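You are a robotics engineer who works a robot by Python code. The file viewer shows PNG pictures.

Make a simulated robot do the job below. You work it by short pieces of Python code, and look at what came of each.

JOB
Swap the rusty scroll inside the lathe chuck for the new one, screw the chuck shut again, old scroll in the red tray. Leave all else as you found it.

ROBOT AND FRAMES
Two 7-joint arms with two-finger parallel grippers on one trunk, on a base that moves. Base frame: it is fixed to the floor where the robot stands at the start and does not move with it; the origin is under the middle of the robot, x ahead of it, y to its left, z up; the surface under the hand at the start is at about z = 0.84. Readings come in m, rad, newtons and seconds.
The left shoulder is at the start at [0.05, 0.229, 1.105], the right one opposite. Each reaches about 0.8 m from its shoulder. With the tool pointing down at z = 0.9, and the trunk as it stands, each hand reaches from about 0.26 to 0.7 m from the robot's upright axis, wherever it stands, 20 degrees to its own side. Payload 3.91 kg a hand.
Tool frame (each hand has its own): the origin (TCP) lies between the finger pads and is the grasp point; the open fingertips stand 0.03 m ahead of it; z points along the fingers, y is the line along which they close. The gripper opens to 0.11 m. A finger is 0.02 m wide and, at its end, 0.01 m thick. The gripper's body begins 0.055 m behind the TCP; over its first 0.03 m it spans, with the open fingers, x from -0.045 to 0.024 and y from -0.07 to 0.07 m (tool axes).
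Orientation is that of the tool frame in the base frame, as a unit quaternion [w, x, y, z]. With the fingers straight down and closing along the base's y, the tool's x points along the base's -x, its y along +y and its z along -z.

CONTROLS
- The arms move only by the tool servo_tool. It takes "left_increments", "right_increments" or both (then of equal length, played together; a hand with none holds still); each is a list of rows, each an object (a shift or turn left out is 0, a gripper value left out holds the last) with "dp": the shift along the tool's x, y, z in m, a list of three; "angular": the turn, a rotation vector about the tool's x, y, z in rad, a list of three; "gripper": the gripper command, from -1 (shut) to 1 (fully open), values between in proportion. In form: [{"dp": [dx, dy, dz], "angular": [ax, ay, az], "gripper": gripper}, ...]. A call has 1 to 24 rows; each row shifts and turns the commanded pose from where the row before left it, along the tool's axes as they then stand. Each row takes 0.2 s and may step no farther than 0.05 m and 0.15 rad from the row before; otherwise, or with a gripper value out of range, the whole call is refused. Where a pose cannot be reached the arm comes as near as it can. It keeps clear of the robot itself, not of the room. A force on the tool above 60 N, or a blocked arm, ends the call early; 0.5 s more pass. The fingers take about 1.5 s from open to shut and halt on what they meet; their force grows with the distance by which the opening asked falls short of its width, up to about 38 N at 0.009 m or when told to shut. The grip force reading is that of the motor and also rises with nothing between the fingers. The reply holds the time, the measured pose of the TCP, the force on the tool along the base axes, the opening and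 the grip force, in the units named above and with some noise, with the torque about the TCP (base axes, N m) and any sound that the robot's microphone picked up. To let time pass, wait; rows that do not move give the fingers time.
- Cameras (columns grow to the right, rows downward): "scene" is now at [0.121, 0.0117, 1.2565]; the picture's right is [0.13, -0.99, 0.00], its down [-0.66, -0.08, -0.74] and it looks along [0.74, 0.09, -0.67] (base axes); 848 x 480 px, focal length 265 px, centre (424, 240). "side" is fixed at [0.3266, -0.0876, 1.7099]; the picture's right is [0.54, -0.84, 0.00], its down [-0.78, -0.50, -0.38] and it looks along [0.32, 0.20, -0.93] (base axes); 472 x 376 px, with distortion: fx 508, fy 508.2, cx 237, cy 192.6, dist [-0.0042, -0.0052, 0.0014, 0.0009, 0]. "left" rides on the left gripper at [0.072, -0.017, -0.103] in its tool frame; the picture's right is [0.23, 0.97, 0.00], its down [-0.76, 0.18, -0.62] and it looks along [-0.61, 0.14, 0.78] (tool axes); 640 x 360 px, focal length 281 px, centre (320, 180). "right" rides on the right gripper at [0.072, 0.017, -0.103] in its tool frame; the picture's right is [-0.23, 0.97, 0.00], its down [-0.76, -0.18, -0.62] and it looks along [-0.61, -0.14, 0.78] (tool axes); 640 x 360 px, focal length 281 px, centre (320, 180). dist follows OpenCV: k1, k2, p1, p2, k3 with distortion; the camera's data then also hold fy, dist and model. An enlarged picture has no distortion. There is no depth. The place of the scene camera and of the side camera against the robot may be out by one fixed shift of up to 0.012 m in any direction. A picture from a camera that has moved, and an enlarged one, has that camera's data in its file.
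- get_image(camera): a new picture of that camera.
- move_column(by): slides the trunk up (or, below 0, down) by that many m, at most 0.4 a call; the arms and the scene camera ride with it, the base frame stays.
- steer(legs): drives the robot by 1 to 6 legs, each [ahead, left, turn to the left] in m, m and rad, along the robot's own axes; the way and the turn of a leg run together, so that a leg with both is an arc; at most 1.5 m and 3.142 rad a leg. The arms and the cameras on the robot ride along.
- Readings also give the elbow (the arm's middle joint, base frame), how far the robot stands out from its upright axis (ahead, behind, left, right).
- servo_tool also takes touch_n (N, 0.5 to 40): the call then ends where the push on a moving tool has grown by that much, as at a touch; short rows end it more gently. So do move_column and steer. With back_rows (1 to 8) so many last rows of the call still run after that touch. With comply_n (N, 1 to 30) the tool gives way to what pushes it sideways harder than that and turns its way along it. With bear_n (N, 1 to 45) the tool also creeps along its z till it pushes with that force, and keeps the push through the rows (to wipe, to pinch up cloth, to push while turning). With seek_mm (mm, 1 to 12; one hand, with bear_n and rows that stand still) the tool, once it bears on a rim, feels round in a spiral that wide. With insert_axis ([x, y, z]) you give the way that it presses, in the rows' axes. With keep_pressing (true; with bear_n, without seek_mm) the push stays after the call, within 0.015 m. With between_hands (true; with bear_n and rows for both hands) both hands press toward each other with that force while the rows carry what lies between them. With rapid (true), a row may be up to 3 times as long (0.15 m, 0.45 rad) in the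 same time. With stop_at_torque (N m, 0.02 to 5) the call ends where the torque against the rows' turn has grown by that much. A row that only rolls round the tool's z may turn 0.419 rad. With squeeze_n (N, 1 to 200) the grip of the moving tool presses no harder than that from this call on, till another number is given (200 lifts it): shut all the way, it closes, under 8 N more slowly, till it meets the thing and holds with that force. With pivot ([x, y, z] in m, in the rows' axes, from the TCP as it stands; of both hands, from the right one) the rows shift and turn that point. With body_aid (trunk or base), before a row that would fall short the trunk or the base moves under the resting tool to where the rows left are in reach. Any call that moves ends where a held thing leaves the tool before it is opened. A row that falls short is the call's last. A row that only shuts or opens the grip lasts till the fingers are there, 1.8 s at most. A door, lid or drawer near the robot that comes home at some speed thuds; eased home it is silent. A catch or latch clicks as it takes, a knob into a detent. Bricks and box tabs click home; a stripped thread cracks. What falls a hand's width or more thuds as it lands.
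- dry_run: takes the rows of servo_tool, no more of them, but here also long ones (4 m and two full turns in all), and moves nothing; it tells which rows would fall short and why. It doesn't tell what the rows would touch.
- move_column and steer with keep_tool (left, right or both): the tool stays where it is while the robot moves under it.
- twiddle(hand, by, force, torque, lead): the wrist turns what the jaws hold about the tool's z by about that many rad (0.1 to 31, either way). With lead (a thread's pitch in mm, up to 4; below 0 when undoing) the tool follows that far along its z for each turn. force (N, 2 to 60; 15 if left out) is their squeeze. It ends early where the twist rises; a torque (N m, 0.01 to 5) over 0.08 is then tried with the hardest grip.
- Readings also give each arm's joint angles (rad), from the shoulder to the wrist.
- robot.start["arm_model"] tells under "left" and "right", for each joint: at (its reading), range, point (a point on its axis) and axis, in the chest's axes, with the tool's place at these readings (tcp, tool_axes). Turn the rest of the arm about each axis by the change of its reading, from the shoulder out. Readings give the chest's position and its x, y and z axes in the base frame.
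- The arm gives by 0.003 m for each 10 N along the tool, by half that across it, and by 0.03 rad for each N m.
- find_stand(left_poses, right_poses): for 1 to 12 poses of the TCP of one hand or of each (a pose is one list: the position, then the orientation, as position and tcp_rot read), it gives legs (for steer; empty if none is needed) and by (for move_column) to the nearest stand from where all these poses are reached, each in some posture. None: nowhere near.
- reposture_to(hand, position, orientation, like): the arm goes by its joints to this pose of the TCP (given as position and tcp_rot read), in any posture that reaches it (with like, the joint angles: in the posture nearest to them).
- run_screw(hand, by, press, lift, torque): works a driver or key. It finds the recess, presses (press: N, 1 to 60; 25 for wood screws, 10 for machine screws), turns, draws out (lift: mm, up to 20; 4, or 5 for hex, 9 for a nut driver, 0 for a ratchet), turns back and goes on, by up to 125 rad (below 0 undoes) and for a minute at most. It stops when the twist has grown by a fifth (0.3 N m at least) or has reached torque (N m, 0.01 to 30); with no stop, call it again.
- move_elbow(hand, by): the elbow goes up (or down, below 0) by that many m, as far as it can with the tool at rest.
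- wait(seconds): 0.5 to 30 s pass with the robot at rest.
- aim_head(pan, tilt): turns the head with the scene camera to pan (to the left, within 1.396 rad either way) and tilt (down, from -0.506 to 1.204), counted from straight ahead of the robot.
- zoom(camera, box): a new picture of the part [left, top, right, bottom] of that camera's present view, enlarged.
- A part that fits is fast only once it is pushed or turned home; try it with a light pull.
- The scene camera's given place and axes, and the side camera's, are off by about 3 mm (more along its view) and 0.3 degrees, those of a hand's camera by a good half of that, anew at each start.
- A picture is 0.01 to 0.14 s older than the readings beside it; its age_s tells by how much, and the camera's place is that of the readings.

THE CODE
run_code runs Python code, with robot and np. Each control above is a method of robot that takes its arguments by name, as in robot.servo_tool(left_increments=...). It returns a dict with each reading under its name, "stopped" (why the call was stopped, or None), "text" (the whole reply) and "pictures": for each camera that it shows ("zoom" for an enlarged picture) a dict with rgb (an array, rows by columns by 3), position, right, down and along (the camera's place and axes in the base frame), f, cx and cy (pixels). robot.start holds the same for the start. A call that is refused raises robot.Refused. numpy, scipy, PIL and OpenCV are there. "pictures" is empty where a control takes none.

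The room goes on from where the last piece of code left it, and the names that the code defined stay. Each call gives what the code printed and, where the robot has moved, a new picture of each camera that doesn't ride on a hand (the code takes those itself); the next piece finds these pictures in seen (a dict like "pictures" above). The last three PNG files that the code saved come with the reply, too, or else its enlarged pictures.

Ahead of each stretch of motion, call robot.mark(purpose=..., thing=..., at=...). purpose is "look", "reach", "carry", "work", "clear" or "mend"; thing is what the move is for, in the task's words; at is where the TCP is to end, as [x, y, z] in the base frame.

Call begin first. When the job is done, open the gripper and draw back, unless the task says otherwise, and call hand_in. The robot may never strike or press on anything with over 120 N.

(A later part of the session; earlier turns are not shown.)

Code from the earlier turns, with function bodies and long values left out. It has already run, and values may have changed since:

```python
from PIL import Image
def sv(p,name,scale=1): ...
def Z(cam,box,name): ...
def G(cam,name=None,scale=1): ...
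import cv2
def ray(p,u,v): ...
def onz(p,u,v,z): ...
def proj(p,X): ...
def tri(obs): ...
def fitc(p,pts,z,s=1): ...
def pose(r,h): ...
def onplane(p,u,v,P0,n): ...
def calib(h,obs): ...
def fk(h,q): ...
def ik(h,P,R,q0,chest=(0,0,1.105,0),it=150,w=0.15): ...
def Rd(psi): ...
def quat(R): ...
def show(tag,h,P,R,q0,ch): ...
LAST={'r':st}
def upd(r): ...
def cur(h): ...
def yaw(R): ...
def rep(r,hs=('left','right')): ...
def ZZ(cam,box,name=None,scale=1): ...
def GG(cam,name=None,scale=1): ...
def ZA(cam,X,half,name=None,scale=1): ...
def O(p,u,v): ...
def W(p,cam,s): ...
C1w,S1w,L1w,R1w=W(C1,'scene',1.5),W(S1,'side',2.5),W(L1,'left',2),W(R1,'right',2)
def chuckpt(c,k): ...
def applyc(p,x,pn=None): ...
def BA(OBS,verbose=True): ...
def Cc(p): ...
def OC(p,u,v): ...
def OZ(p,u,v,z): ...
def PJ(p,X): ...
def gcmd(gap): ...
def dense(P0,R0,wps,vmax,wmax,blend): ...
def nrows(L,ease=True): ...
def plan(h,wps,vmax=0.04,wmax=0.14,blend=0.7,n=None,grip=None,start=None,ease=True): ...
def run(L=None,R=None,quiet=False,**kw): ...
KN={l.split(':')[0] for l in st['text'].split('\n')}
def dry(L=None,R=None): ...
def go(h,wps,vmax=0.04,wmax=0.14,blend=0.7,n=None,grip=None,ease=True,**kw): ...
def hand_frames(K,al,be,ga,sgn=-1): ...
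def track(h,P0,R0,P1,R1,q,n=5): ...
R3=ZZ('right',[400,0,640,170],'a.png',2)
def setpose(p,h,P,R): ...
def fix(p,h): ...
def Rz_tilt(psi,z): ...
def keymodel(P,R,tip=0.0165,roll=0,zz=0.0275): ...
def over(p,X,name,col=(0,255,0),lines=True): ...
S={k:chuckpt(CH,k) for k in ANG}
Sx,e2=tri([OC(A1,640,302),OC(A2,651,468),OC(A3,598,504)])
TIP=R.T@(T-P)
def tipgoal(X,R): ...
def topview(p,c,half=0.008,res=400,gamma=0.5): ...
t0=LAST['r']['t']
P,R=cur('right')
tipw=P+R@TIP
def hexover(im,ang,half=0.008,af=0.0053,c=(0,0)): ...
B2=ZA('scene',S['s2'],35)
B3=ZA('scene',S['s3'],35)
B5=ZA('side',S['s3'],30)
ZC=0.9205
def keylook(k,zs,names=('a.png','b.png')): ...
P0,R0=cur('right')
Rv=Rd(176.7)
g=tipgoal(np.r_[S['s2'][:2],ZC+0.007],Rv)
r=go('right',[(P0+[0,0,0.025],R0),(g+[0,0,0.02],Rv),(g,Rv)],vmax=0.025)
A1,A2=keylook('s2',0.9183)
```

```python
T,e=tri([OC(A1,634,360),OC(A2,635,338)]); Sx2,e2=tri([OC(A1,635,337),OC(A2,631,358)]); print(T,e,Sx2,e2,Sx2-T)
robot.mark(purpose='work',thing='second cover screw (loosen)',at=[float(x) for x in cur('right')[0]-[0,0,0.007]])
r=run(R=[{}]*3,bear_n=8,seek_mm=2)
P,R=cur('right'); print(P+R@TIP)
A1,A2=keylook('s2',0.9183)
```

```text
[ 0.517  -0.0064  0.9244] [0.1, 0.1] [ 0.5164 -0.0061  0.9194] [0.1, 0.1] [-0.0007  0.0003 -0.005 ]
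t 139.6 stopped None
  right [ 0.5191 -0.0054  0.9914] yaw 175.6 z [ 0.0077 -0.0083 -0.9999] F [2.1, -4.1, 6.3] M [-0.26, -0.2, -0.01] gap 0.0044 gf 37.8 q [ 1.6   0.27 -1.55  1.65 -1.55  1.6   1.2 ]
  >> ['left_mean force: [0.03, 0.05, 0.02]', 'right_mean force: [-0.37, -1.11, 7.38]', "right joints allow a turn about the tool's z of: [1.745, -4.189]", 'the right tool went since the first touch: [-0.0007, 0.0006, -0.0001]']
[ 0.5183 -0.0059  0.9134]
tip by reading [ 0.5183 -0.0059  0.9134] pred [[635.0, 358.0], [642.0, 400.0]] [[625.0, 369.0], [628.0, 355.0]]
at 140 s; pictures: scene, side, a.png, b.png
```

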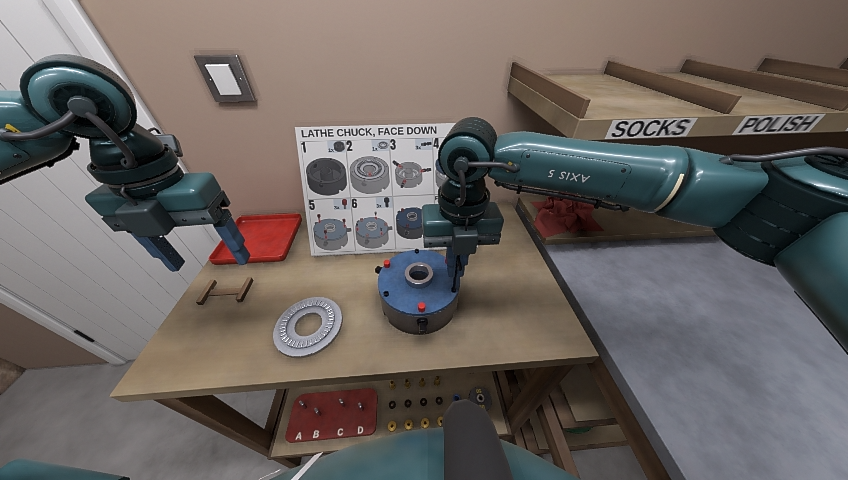

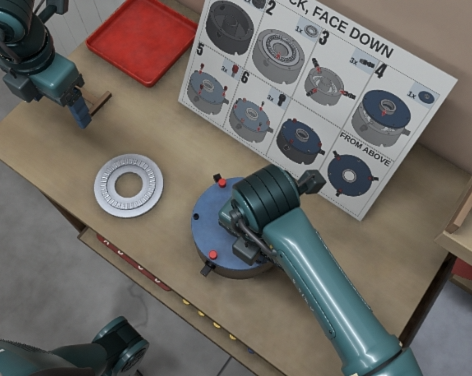

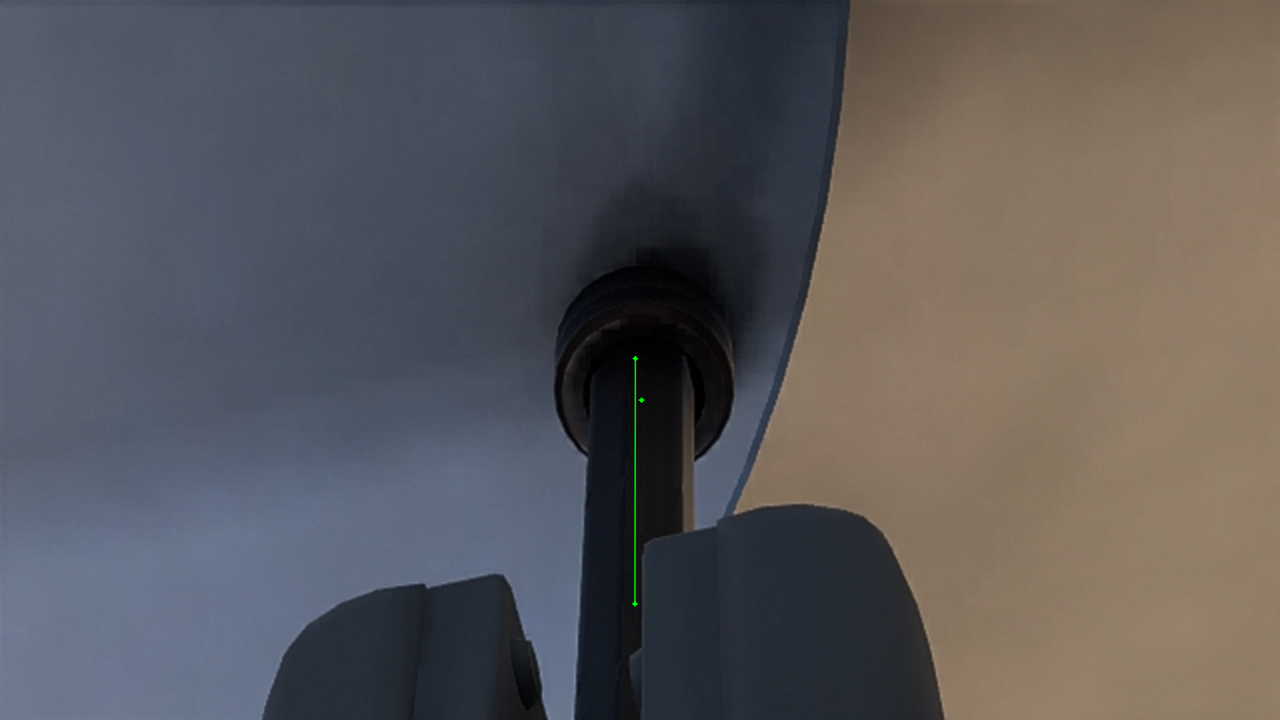

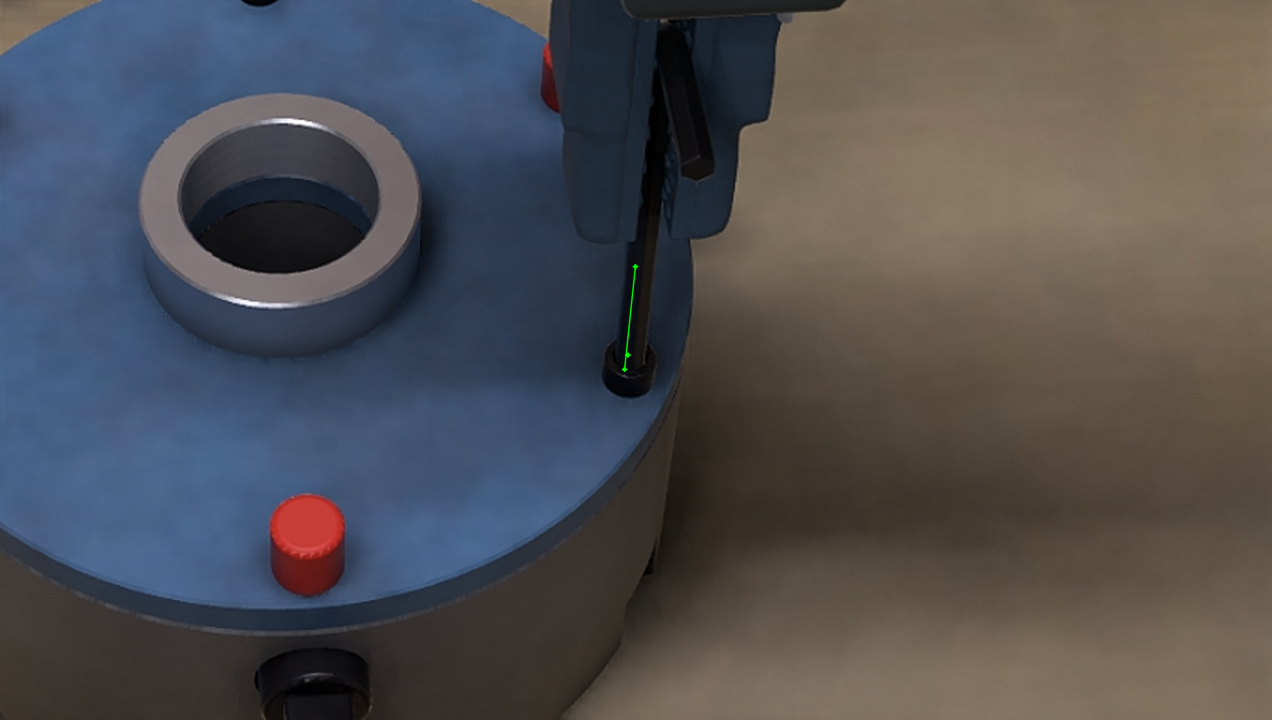

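```python
def turnrows(ang,step=0.14,dp=(0,0,0)):
    n=int(np.ceil(abs(ang)/step)); return [{'angular':[0,0,ang/n],'dp':[float(x)/n for x in dp]} for i in range(n)]
P,R=cur('right')
r=run(R=turnrows(-0.24,0.08,R.T@np.array([0.0004,-0.0009,0]))+[{}]*2,pivot=[float(x) for x in TIP],stop_at_torque=0.65)
r=run(R=turnrows(-1.3),pivot=[float(x) for x in TIP],stop_at_torque=0.65)
P,R=cur('right'); print(P+R@TIP)
A1,A2=keylook('s2',0.9183)
```

```text
t 140.7 stopped None
  right [ 0.5189 -0.005   0.9915] yaw -169.9 z [ 0.0069 -0.0094 -0.9999] F [2.6, -2.8, 5.5] M [-0.22, -0.17, -0.01] gap 0.0044 gf 38.6 q [ 1.6   0.28 -1.55  1.66 -1.56  1.6   0.94]
  >> ['left_mean force: [-0.4, -0.24, -0.13]', 'right_mean force: [2.45, -2.7, 6.83]', "right joints allow a turn about the tool's z of: [2.094, -3.84]"]
t 143.2 stopped None
  right [ 0.5164 -0.0032  0.9928] yaw -95.2 z [-0.0005 -0.0113 -0.9999] F [0.5, -4.7, 9.9] M [-0.34, -0.06, -0.03] gap 0.0044 gf 37.9 q [ 1.58  0.27 -1.54  1.65 -1.56  1.62 -0.36]
  >> ["right joints allow a turn about the tool's z of: [3.316, -2.618]"]
[ 0.5162 -0.0055  0.9149]
tip by reading [ 0.5162 -0.0055  0.9149] pred [[635.0, 358.0], [667.0, 384.0]] [[626.0, 374.0], [628.0, 355.0]]
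at 143 s; pictures: scene, side, a.png, b.png
```

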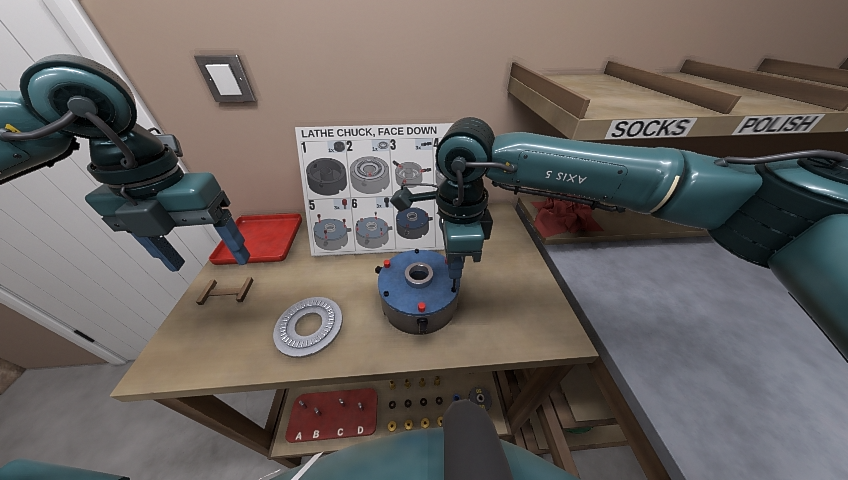

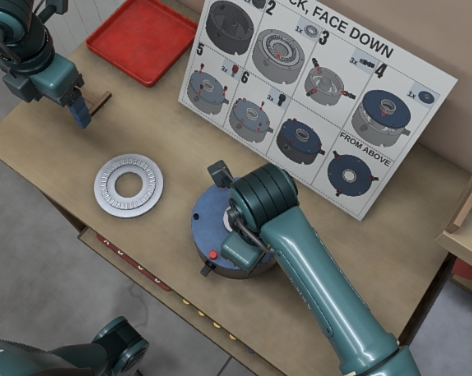

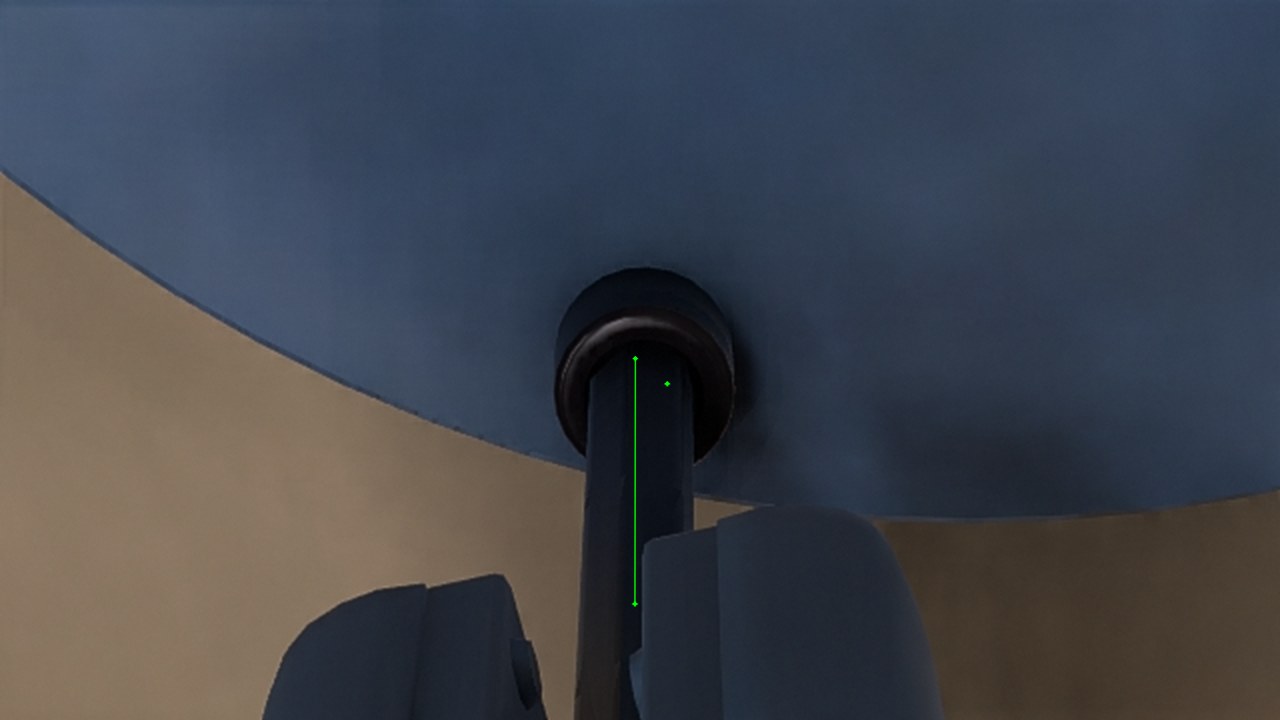

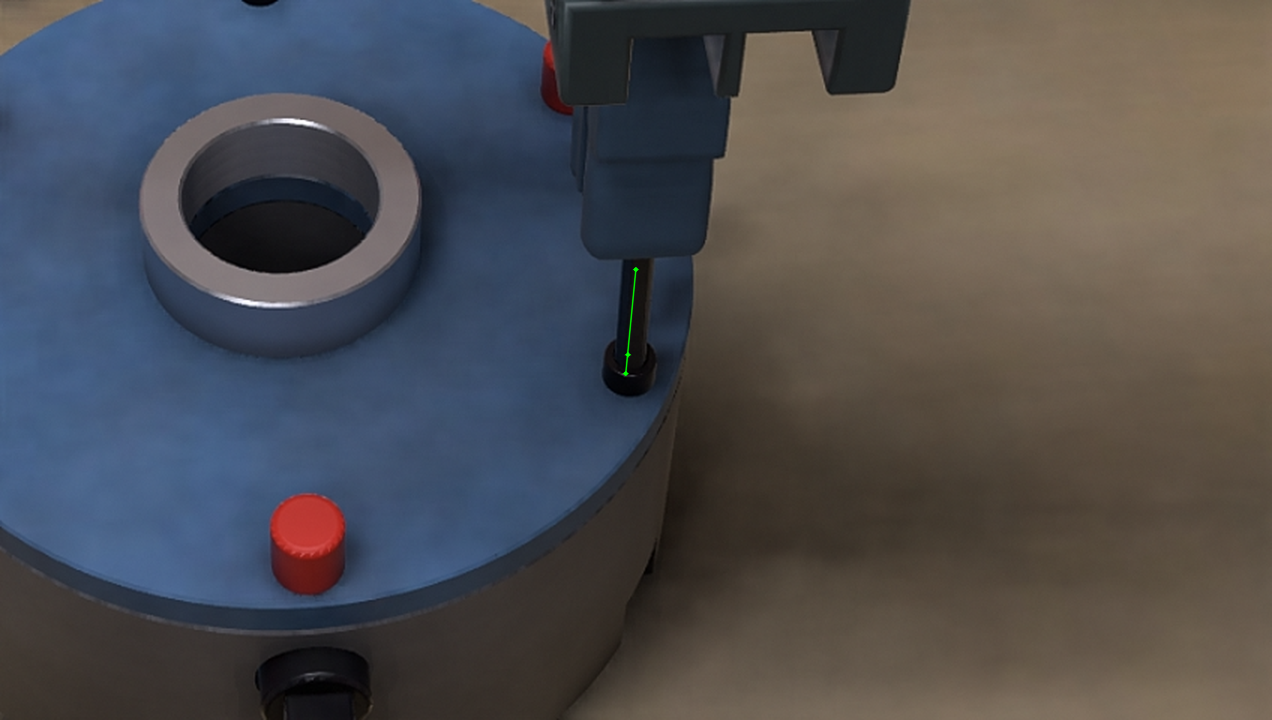

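```python
P0,R0=cur('right'); Rv=Rd(-63.3)
g=tipgoal(np.r_[S['s3'][:2],0.9183+0.011],Rv)
robot.mark(purpose='carry',thing='hex key to the third cover screw',at=[float(x) for x in g])
rows=plan('right',[(P0+[0,0,0.012],R0)],vmax=0.006,ease=False)+plan('right',[(P0+[0,0,0.04],R0),(g+[0,0,0.022],Rv),(g,Rv)],vmax=0.025,start=(P0+[0,0,0.012],R0))
r=run(R=rows)
A1,A2=keylook('s3',0.9183)
```

```text
t 145.7 stopped None
  right [0.6274 0.0534 1.0037] yaw -63.3 z [-0.0047  0.0076 -1.    ] F [-0.5, 0.6, -0.4] M [0.01, 0.0, -0.04] gap 0.0044 gf 37.9 q [ 1.61 -0.13 -1.52  0.91 -1.56  1.62 -1.26]
  >> ["right joints allow a turn about the tool's z of: [4.189, -1.745]"]
tip by reading [0.6276 0.0527 0.9257] pred [[635.0, 358.0], [650.0, 360.0]] [[616.0, 341.0], [629.0, 360.0]]
at 146 s; pictures: scene, side, a.png, b.png
```

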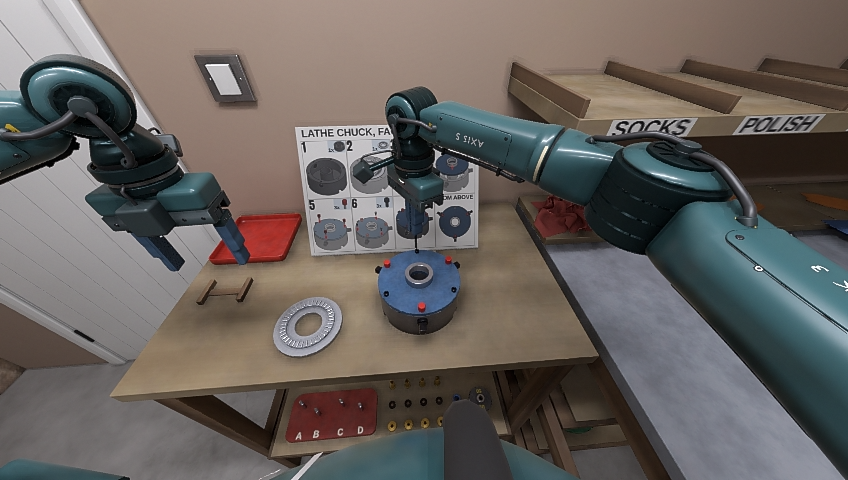

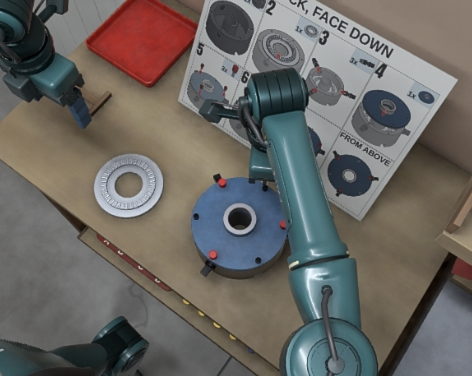

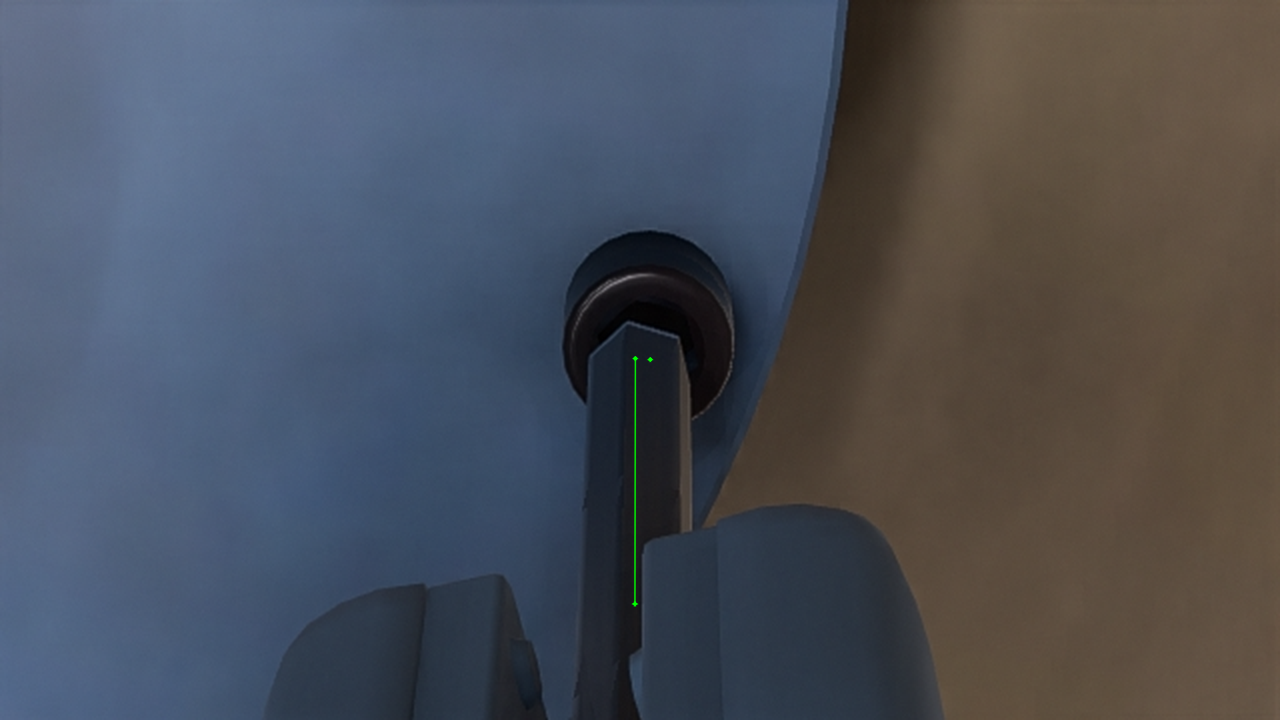

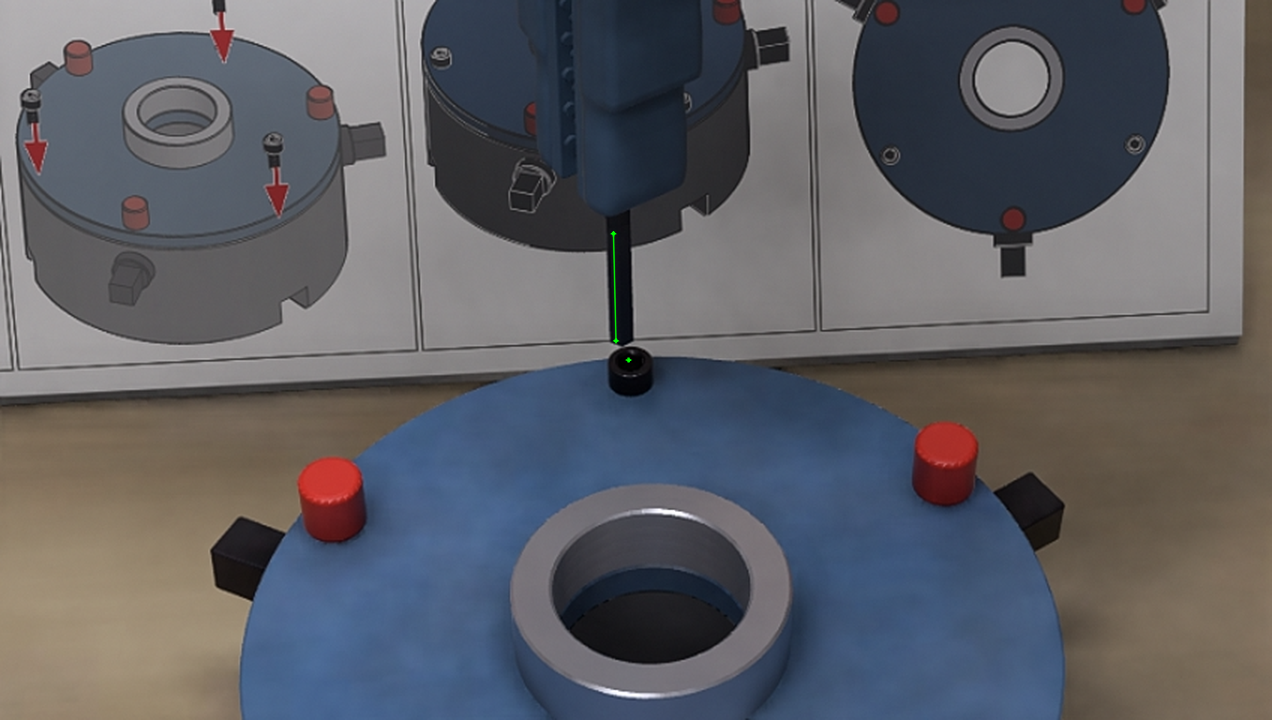

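```python
T,e=tri([OC(A1,638,365),OC(A2,621,337)]); Sx3,e2=tri([OC(A1,648,348),OC(A2,630,361)]); d=Sx3-T; print(T,e,Sx3,e2,d)
P,R=cur('right')
robot.mark(purpose='work',thing='third cover screw (loosen)',at=[float(x) for x in P+d-[0,0,0.004]])
dd=R.T@(d+[0,0,0.0035])
r=run(R=[{'dp':[float(x) for x in dd/2]}]*2)
A1,A2=keylook('s3',0.9183)
```

```text
[0.628  0.052  0.9261] [0.5, 0.5] [0.629  0.05   0.9178] [0.4, 0.4] [ 0.001  -0.002  -0.0082]
t 146.3 stopped None
  right [0.6285 0.0509 0.9995] yaw -63.3 z [-0.0064  0.0087 -0.9999] F [0.6, 0.9, 0.6] M [-0.01, -0.01, 0.03] gap 0.0044 gf 38.3 q [ 1.6  -0.13 -1.53  0.9  -1.56  1.62 -1.26]
  >> ["right joints allow a turn about the tool's z of: [4.189, -1.745]"]
tip by reading [0.6286 0.0502 0.9215] pred [[635.0, 358.0], [644.0, 343.0]] [[627.0, 351.0], [628.0, 360.0]]
at 146 s; pictures: scene, side, a.png, b.png
```

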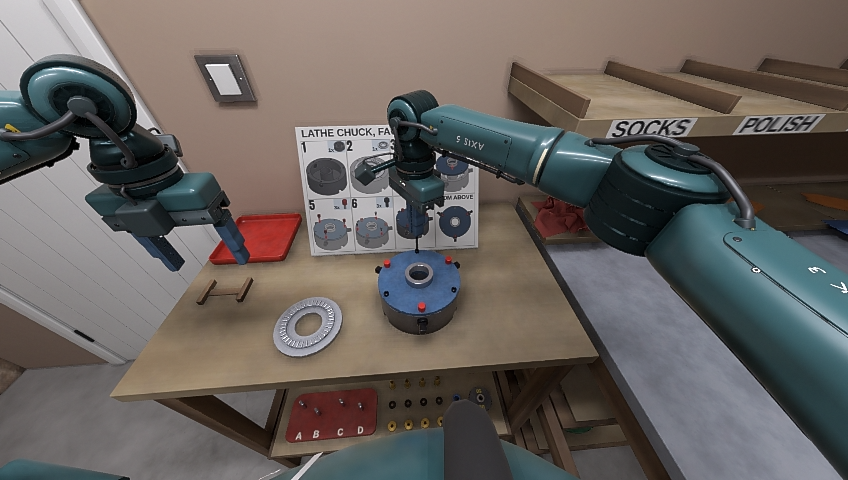

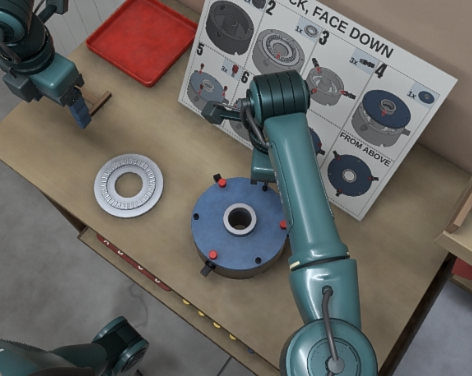

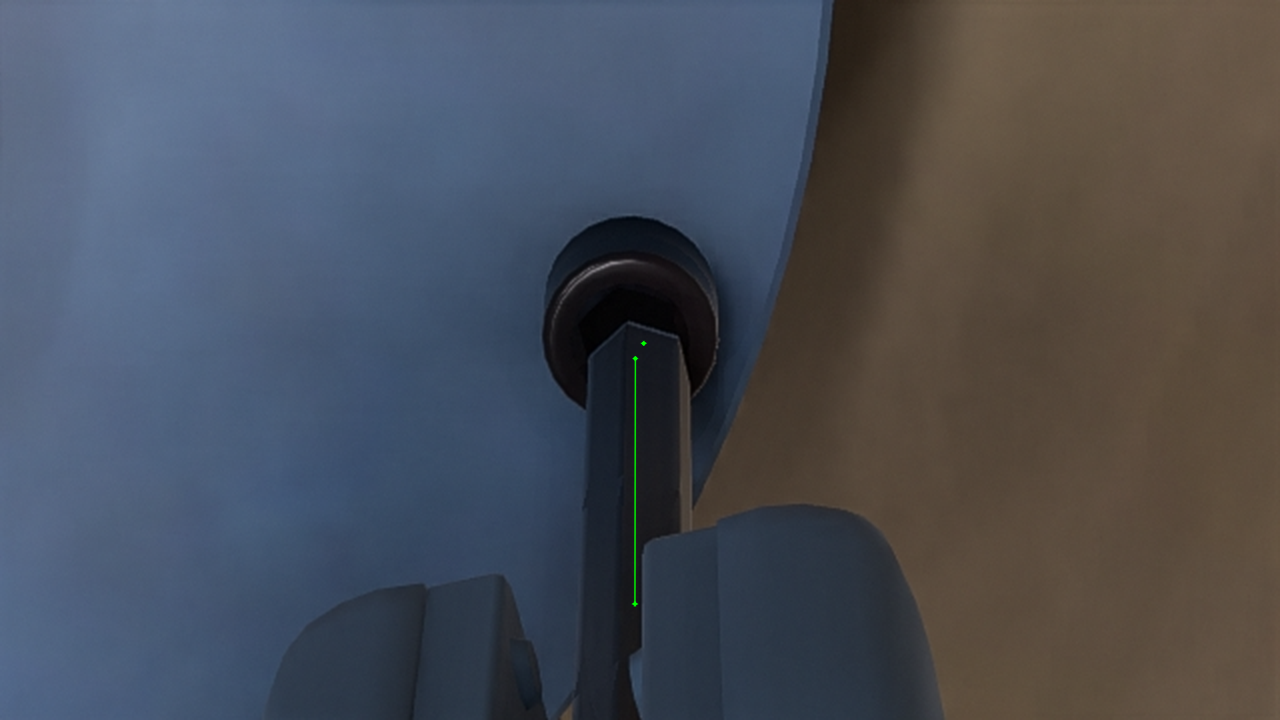

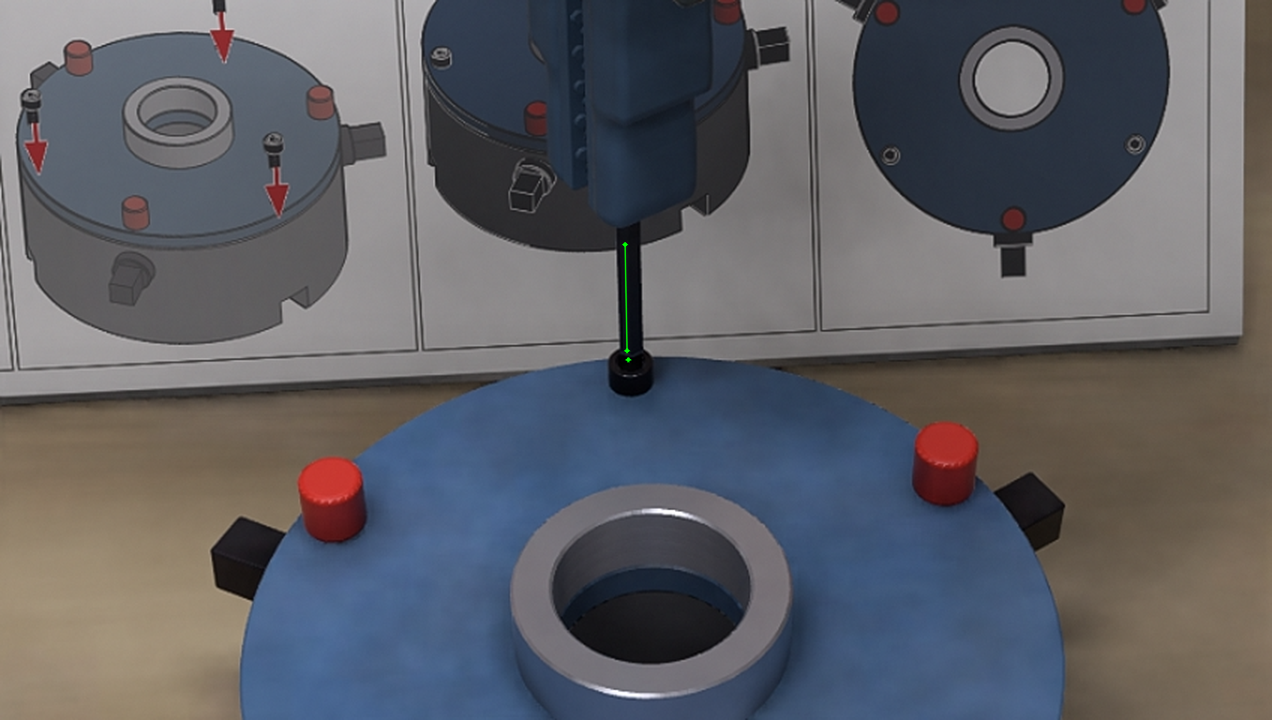

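```python
r=run(R=[{'dp':[0.0002,-0.0002,0.002]}]+[{'dp':[0,0,0.0013]}]*6,touch_n=5)
P,R=cur('right'); print(P+R@TIP)
if (P+R@TIP)[2]<0.9168:
    r=run(R=turnrows(-0.3,0.05),pivot=[float(x) for x in TIP],stop_at_torque=0.1)
A1,A2=keylook('s3',0.9183)
```

```text
t 148.4 stopped stopped in row 7 (right hand): the force on the tool changed by as much as was asked; the commanded pose now lies on the row's line, as far along as the tool got
  right [0.6287 0.0507 0.9926] yaw -63.3 z [-0.0064  0.0087 -0.9999] F [-0.1, 0.3, 0.8] M [0.0, 0.04, -0.01] gap 0.0044 gf 37.9 q [ 1.59 -0.12 -1.53  0.91 -1.57  1.61 -1.26]
  >> ["right joints allow a turn about the tool's z of: [4.189, -1.745]", "stopped in row 7 (right hand): the force on the tool changed by as much as was asked; the commanded pose now lies on the row's line, as far along as the tool got"]
[0.6288 0.05   0.9146]
t 150.1 stopped None
  right [0.6283 0.0502 0.9926] yaw -46.2 z [-0.0061  0.0113 -0.9999] F [-1.7, 0.2, -0.2] M [0.01, 0.09, 0.0] gap 0.0044 gf 37.9 q [ 1.59 -0.12 -1.53  0.91 -1.57  1.61 -1.56]
  >> ["right joints allow a turn about the tool's z of: [4.538, -1.396]"]
tip by reading [0.6288 0.05   0.9146] pred [[635.0, 358.0], [641.0, 388.0]] [[629.0, 373.0], [629.0, 360.0]]
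at 150 s; pictures: scene, side, a.png, b.png
```

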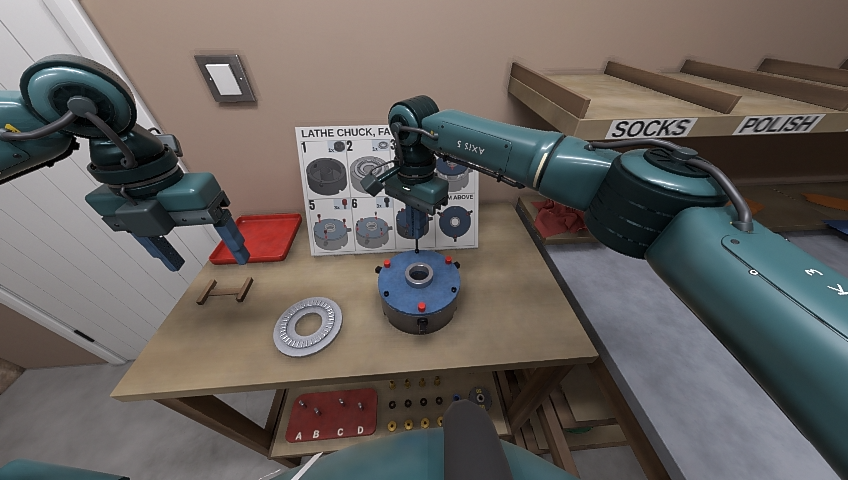

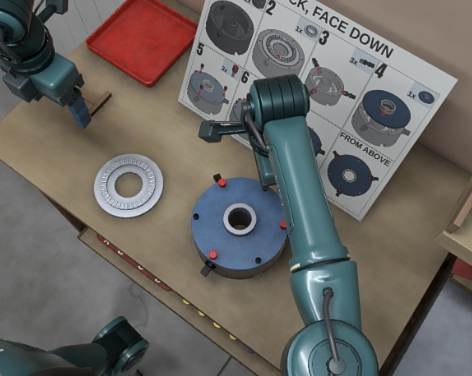

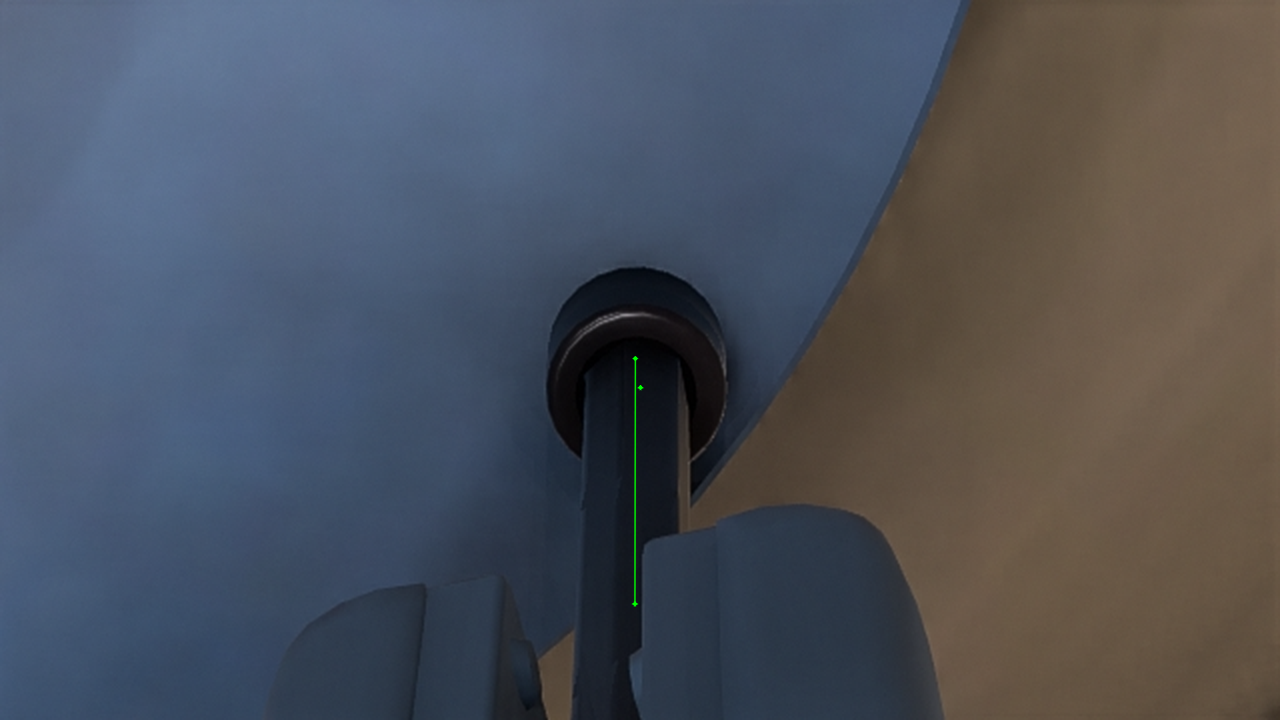

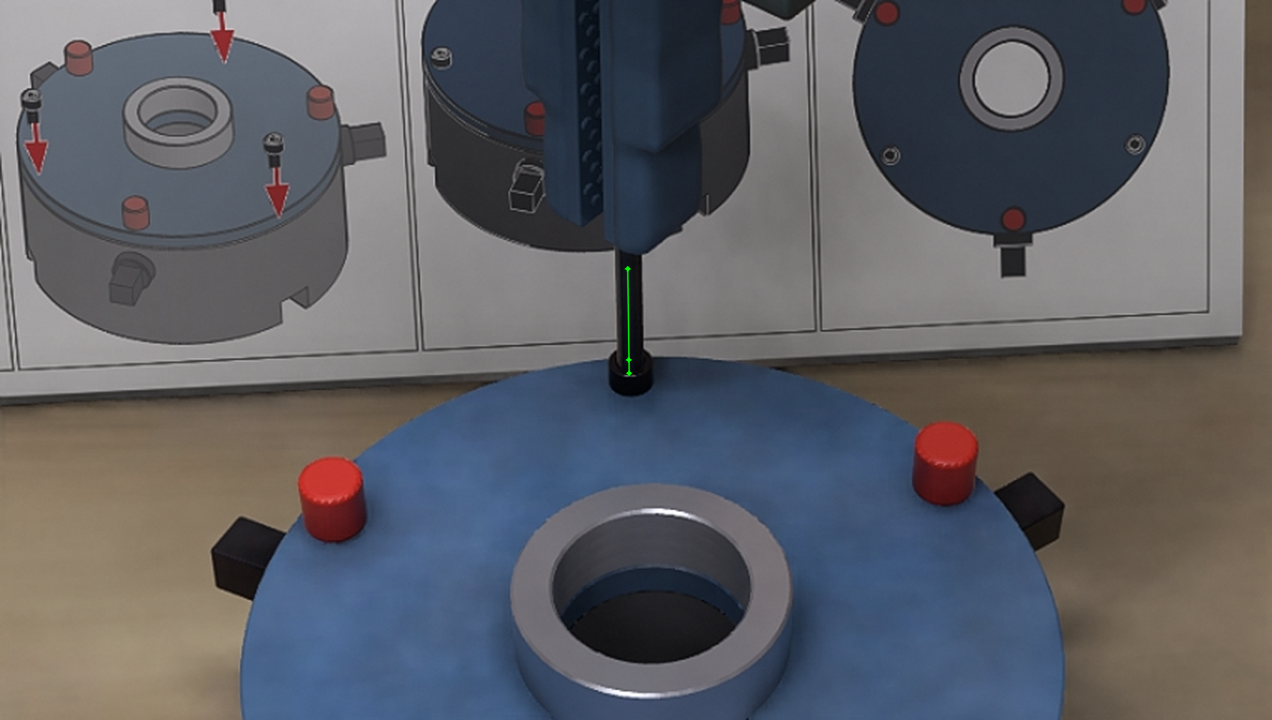

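```python
TIP=np.array([-0.0017,0.0,0.078]); PV=[float(x) for x in TIP]
def rollrows(ang,dz=0,step=0.41,ease=True):
    n=int(np.ceil(abs(ang)/step+(0.9 if ease else 0))); v=np.ones(n)
    if ease and n>2: v[[0,-1]]=0.55
    v/=v.sum(); return [{'angular':[0,0,float(ang*x)],'dp':[0,0,float(dz*x)]} for x in v]
def tipz(): P,R=cur('right'); return P+R@TIP
try:
    r=run(R=rollrows(-1.05),pivot=PV,stop_at_torque=0.3); print(tipz())
    ZB=tipz()[2]
    r=run(R=[{'dp':[0,0,-0.004]}]*2+rollrows(np.radians(300)),pivot=PV); print(tipz())
except robot.Refused as e: print('refused',e)
A1,A2=keylook('s3',0.9183)
```

```text
t 151.2 stopped None
  right [0.6274 0.0475 0.9924] yaw 14.3 z [-0.0084  0.0191 -0.9998] F [-1.3, 1.5, 0.1] M [0.1, 0.14, -0.01] gap 0.0044 gf 38.4 q [ 1.59 -0.11 -1.53  0.92 -1.56  1.6  -2.62]
  >> ["right joints allow a turn about the tool's z of: [5.585, -0.349]"]
[0.6284 0.0494 0.9144]
t 154.8 stopped None
  right [0.631  0.048  0.9983] yaw 74.1 z [-0.004   0.012  -0.9999] F [0.1, 0.2, -0.1] M [-0.02, -0.04, 0.01] gap 0.0044 gf 38.1 q [ 1.6  -0.12 -1.54  0.91 -1.55  1.6   2.62]
  >> ["right joints allow a turn about the tool's z of: [0.349, -5.585]"]
[0.6312 0.0506 0.9203]
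tip by reading [0.6312 0.0506 0.9203] pred [[637.0, 362.0], [664.0, 321.0]] [[625.0, 341.0], [629.0, 354.0]]
at 155 s; pictures: scene, side, a.png, b.png
```

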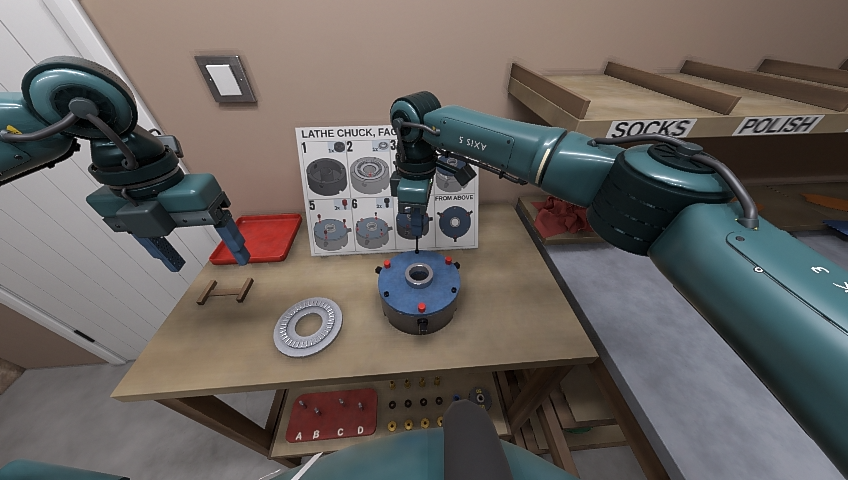

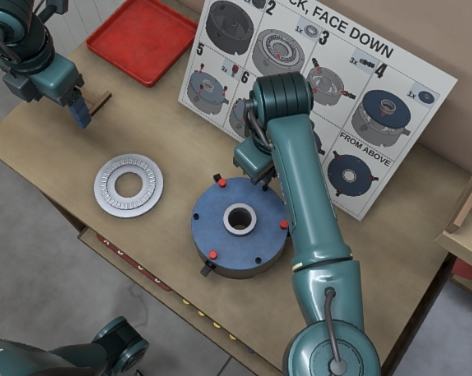

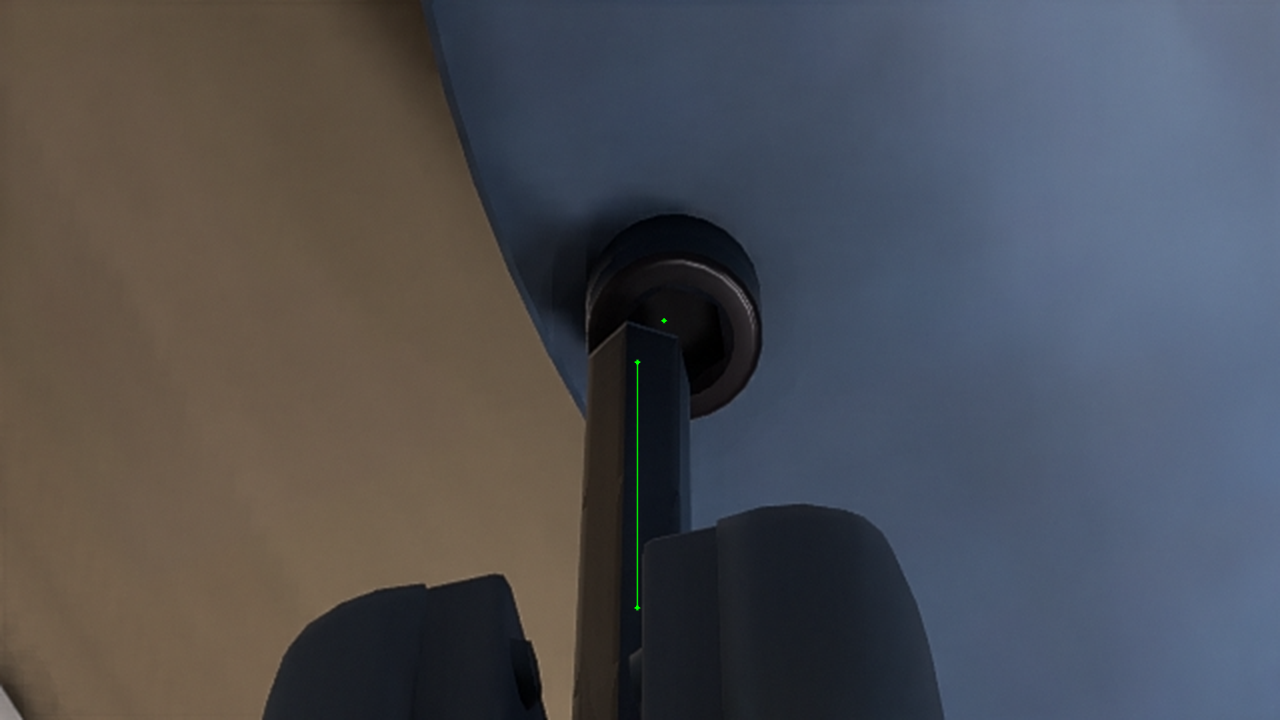

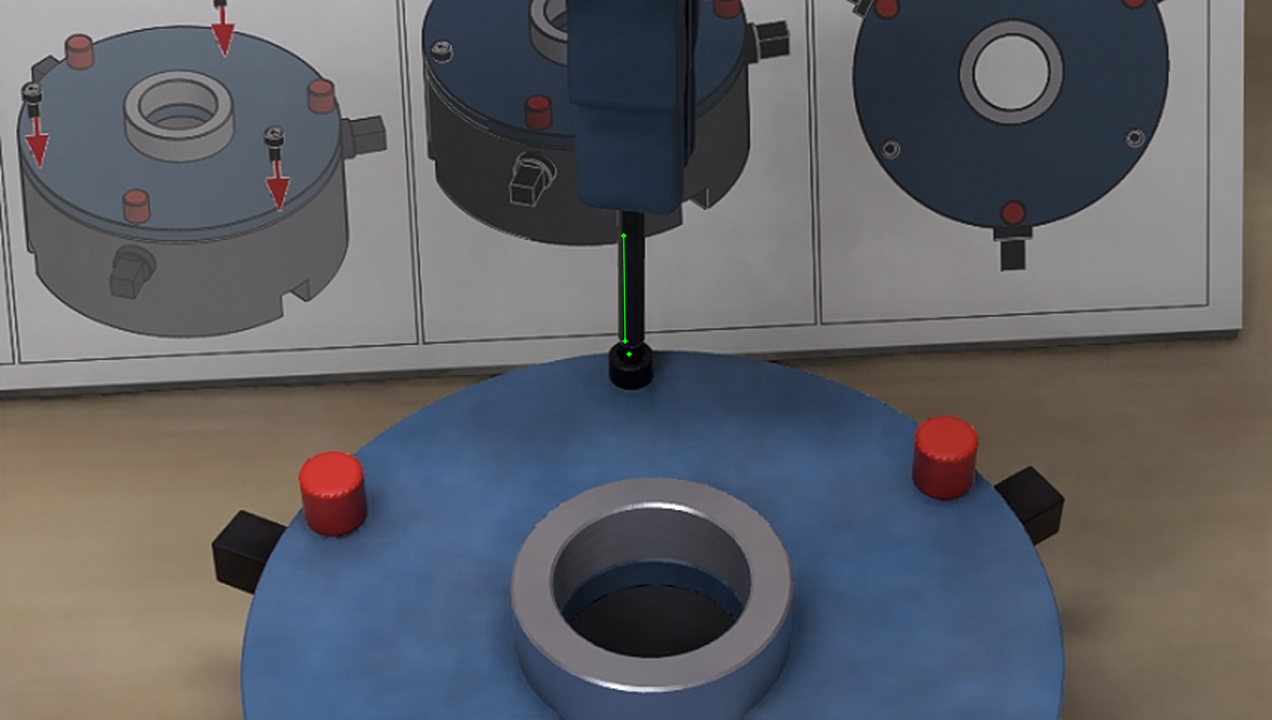

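```python
P,R=cur('right'); tz=tipz()[2]
d=OZ(A1,673,340,0.9185)-OZ(A1,637,365,0.9215); print(d)
dd=R.T@np.r_[d[:2],0]
r=run(R=[{'dp':[float(dd[0]),float(dd[1]),0]},{}]+[{'dp':[0,0,0.0013]}]*7,touch_n=5); print(tipz())
if tipz()[2]<0.9172:
    r=run(R=rollrows(-np.radians(300),dz=-0.0008),pivot=PV,stop_at_torque=0.3); print(tipz())
A1,A2=keylook('s3',0.9183)
```

```text
[-0.0018  0.0008 -0.003 ]
t 156.8 stopped stopped in row 8 (right hand): the force on the tool changed by as much as was asked; the commanded pose now lies on the row's line, as far along as the tool got
  right [0.6272 0.048  0.9968] yaw 74.3 z [-0.0041  0.012  -0.9999] F [-1.4, 0.3, 0.3] M [-0.02, 0.04, -0.01] gap 0.0044 gf 38.2 q [ 1.6  -0.11 -1.54  0.93 -1.56  1.6   2.63]
  >> ["right joints allow a turn about the tool's z of: [0.349, -5.585]", "stopped in row 8 (right hand): the force on the tool changed by as much as was asked; the commanded pose now lies on the row's line, as far along as the tool got"]
[0.6273 0.0506 0.9188]
tip by reading [0.6273 0.0506 0.9188] pred [[637.0, 362.0], [604.0, 364.0]] [[627.0, 358.0], [629.0, 354.0]]
at 157 s; pictures: scene, side, a.png, b.png
```

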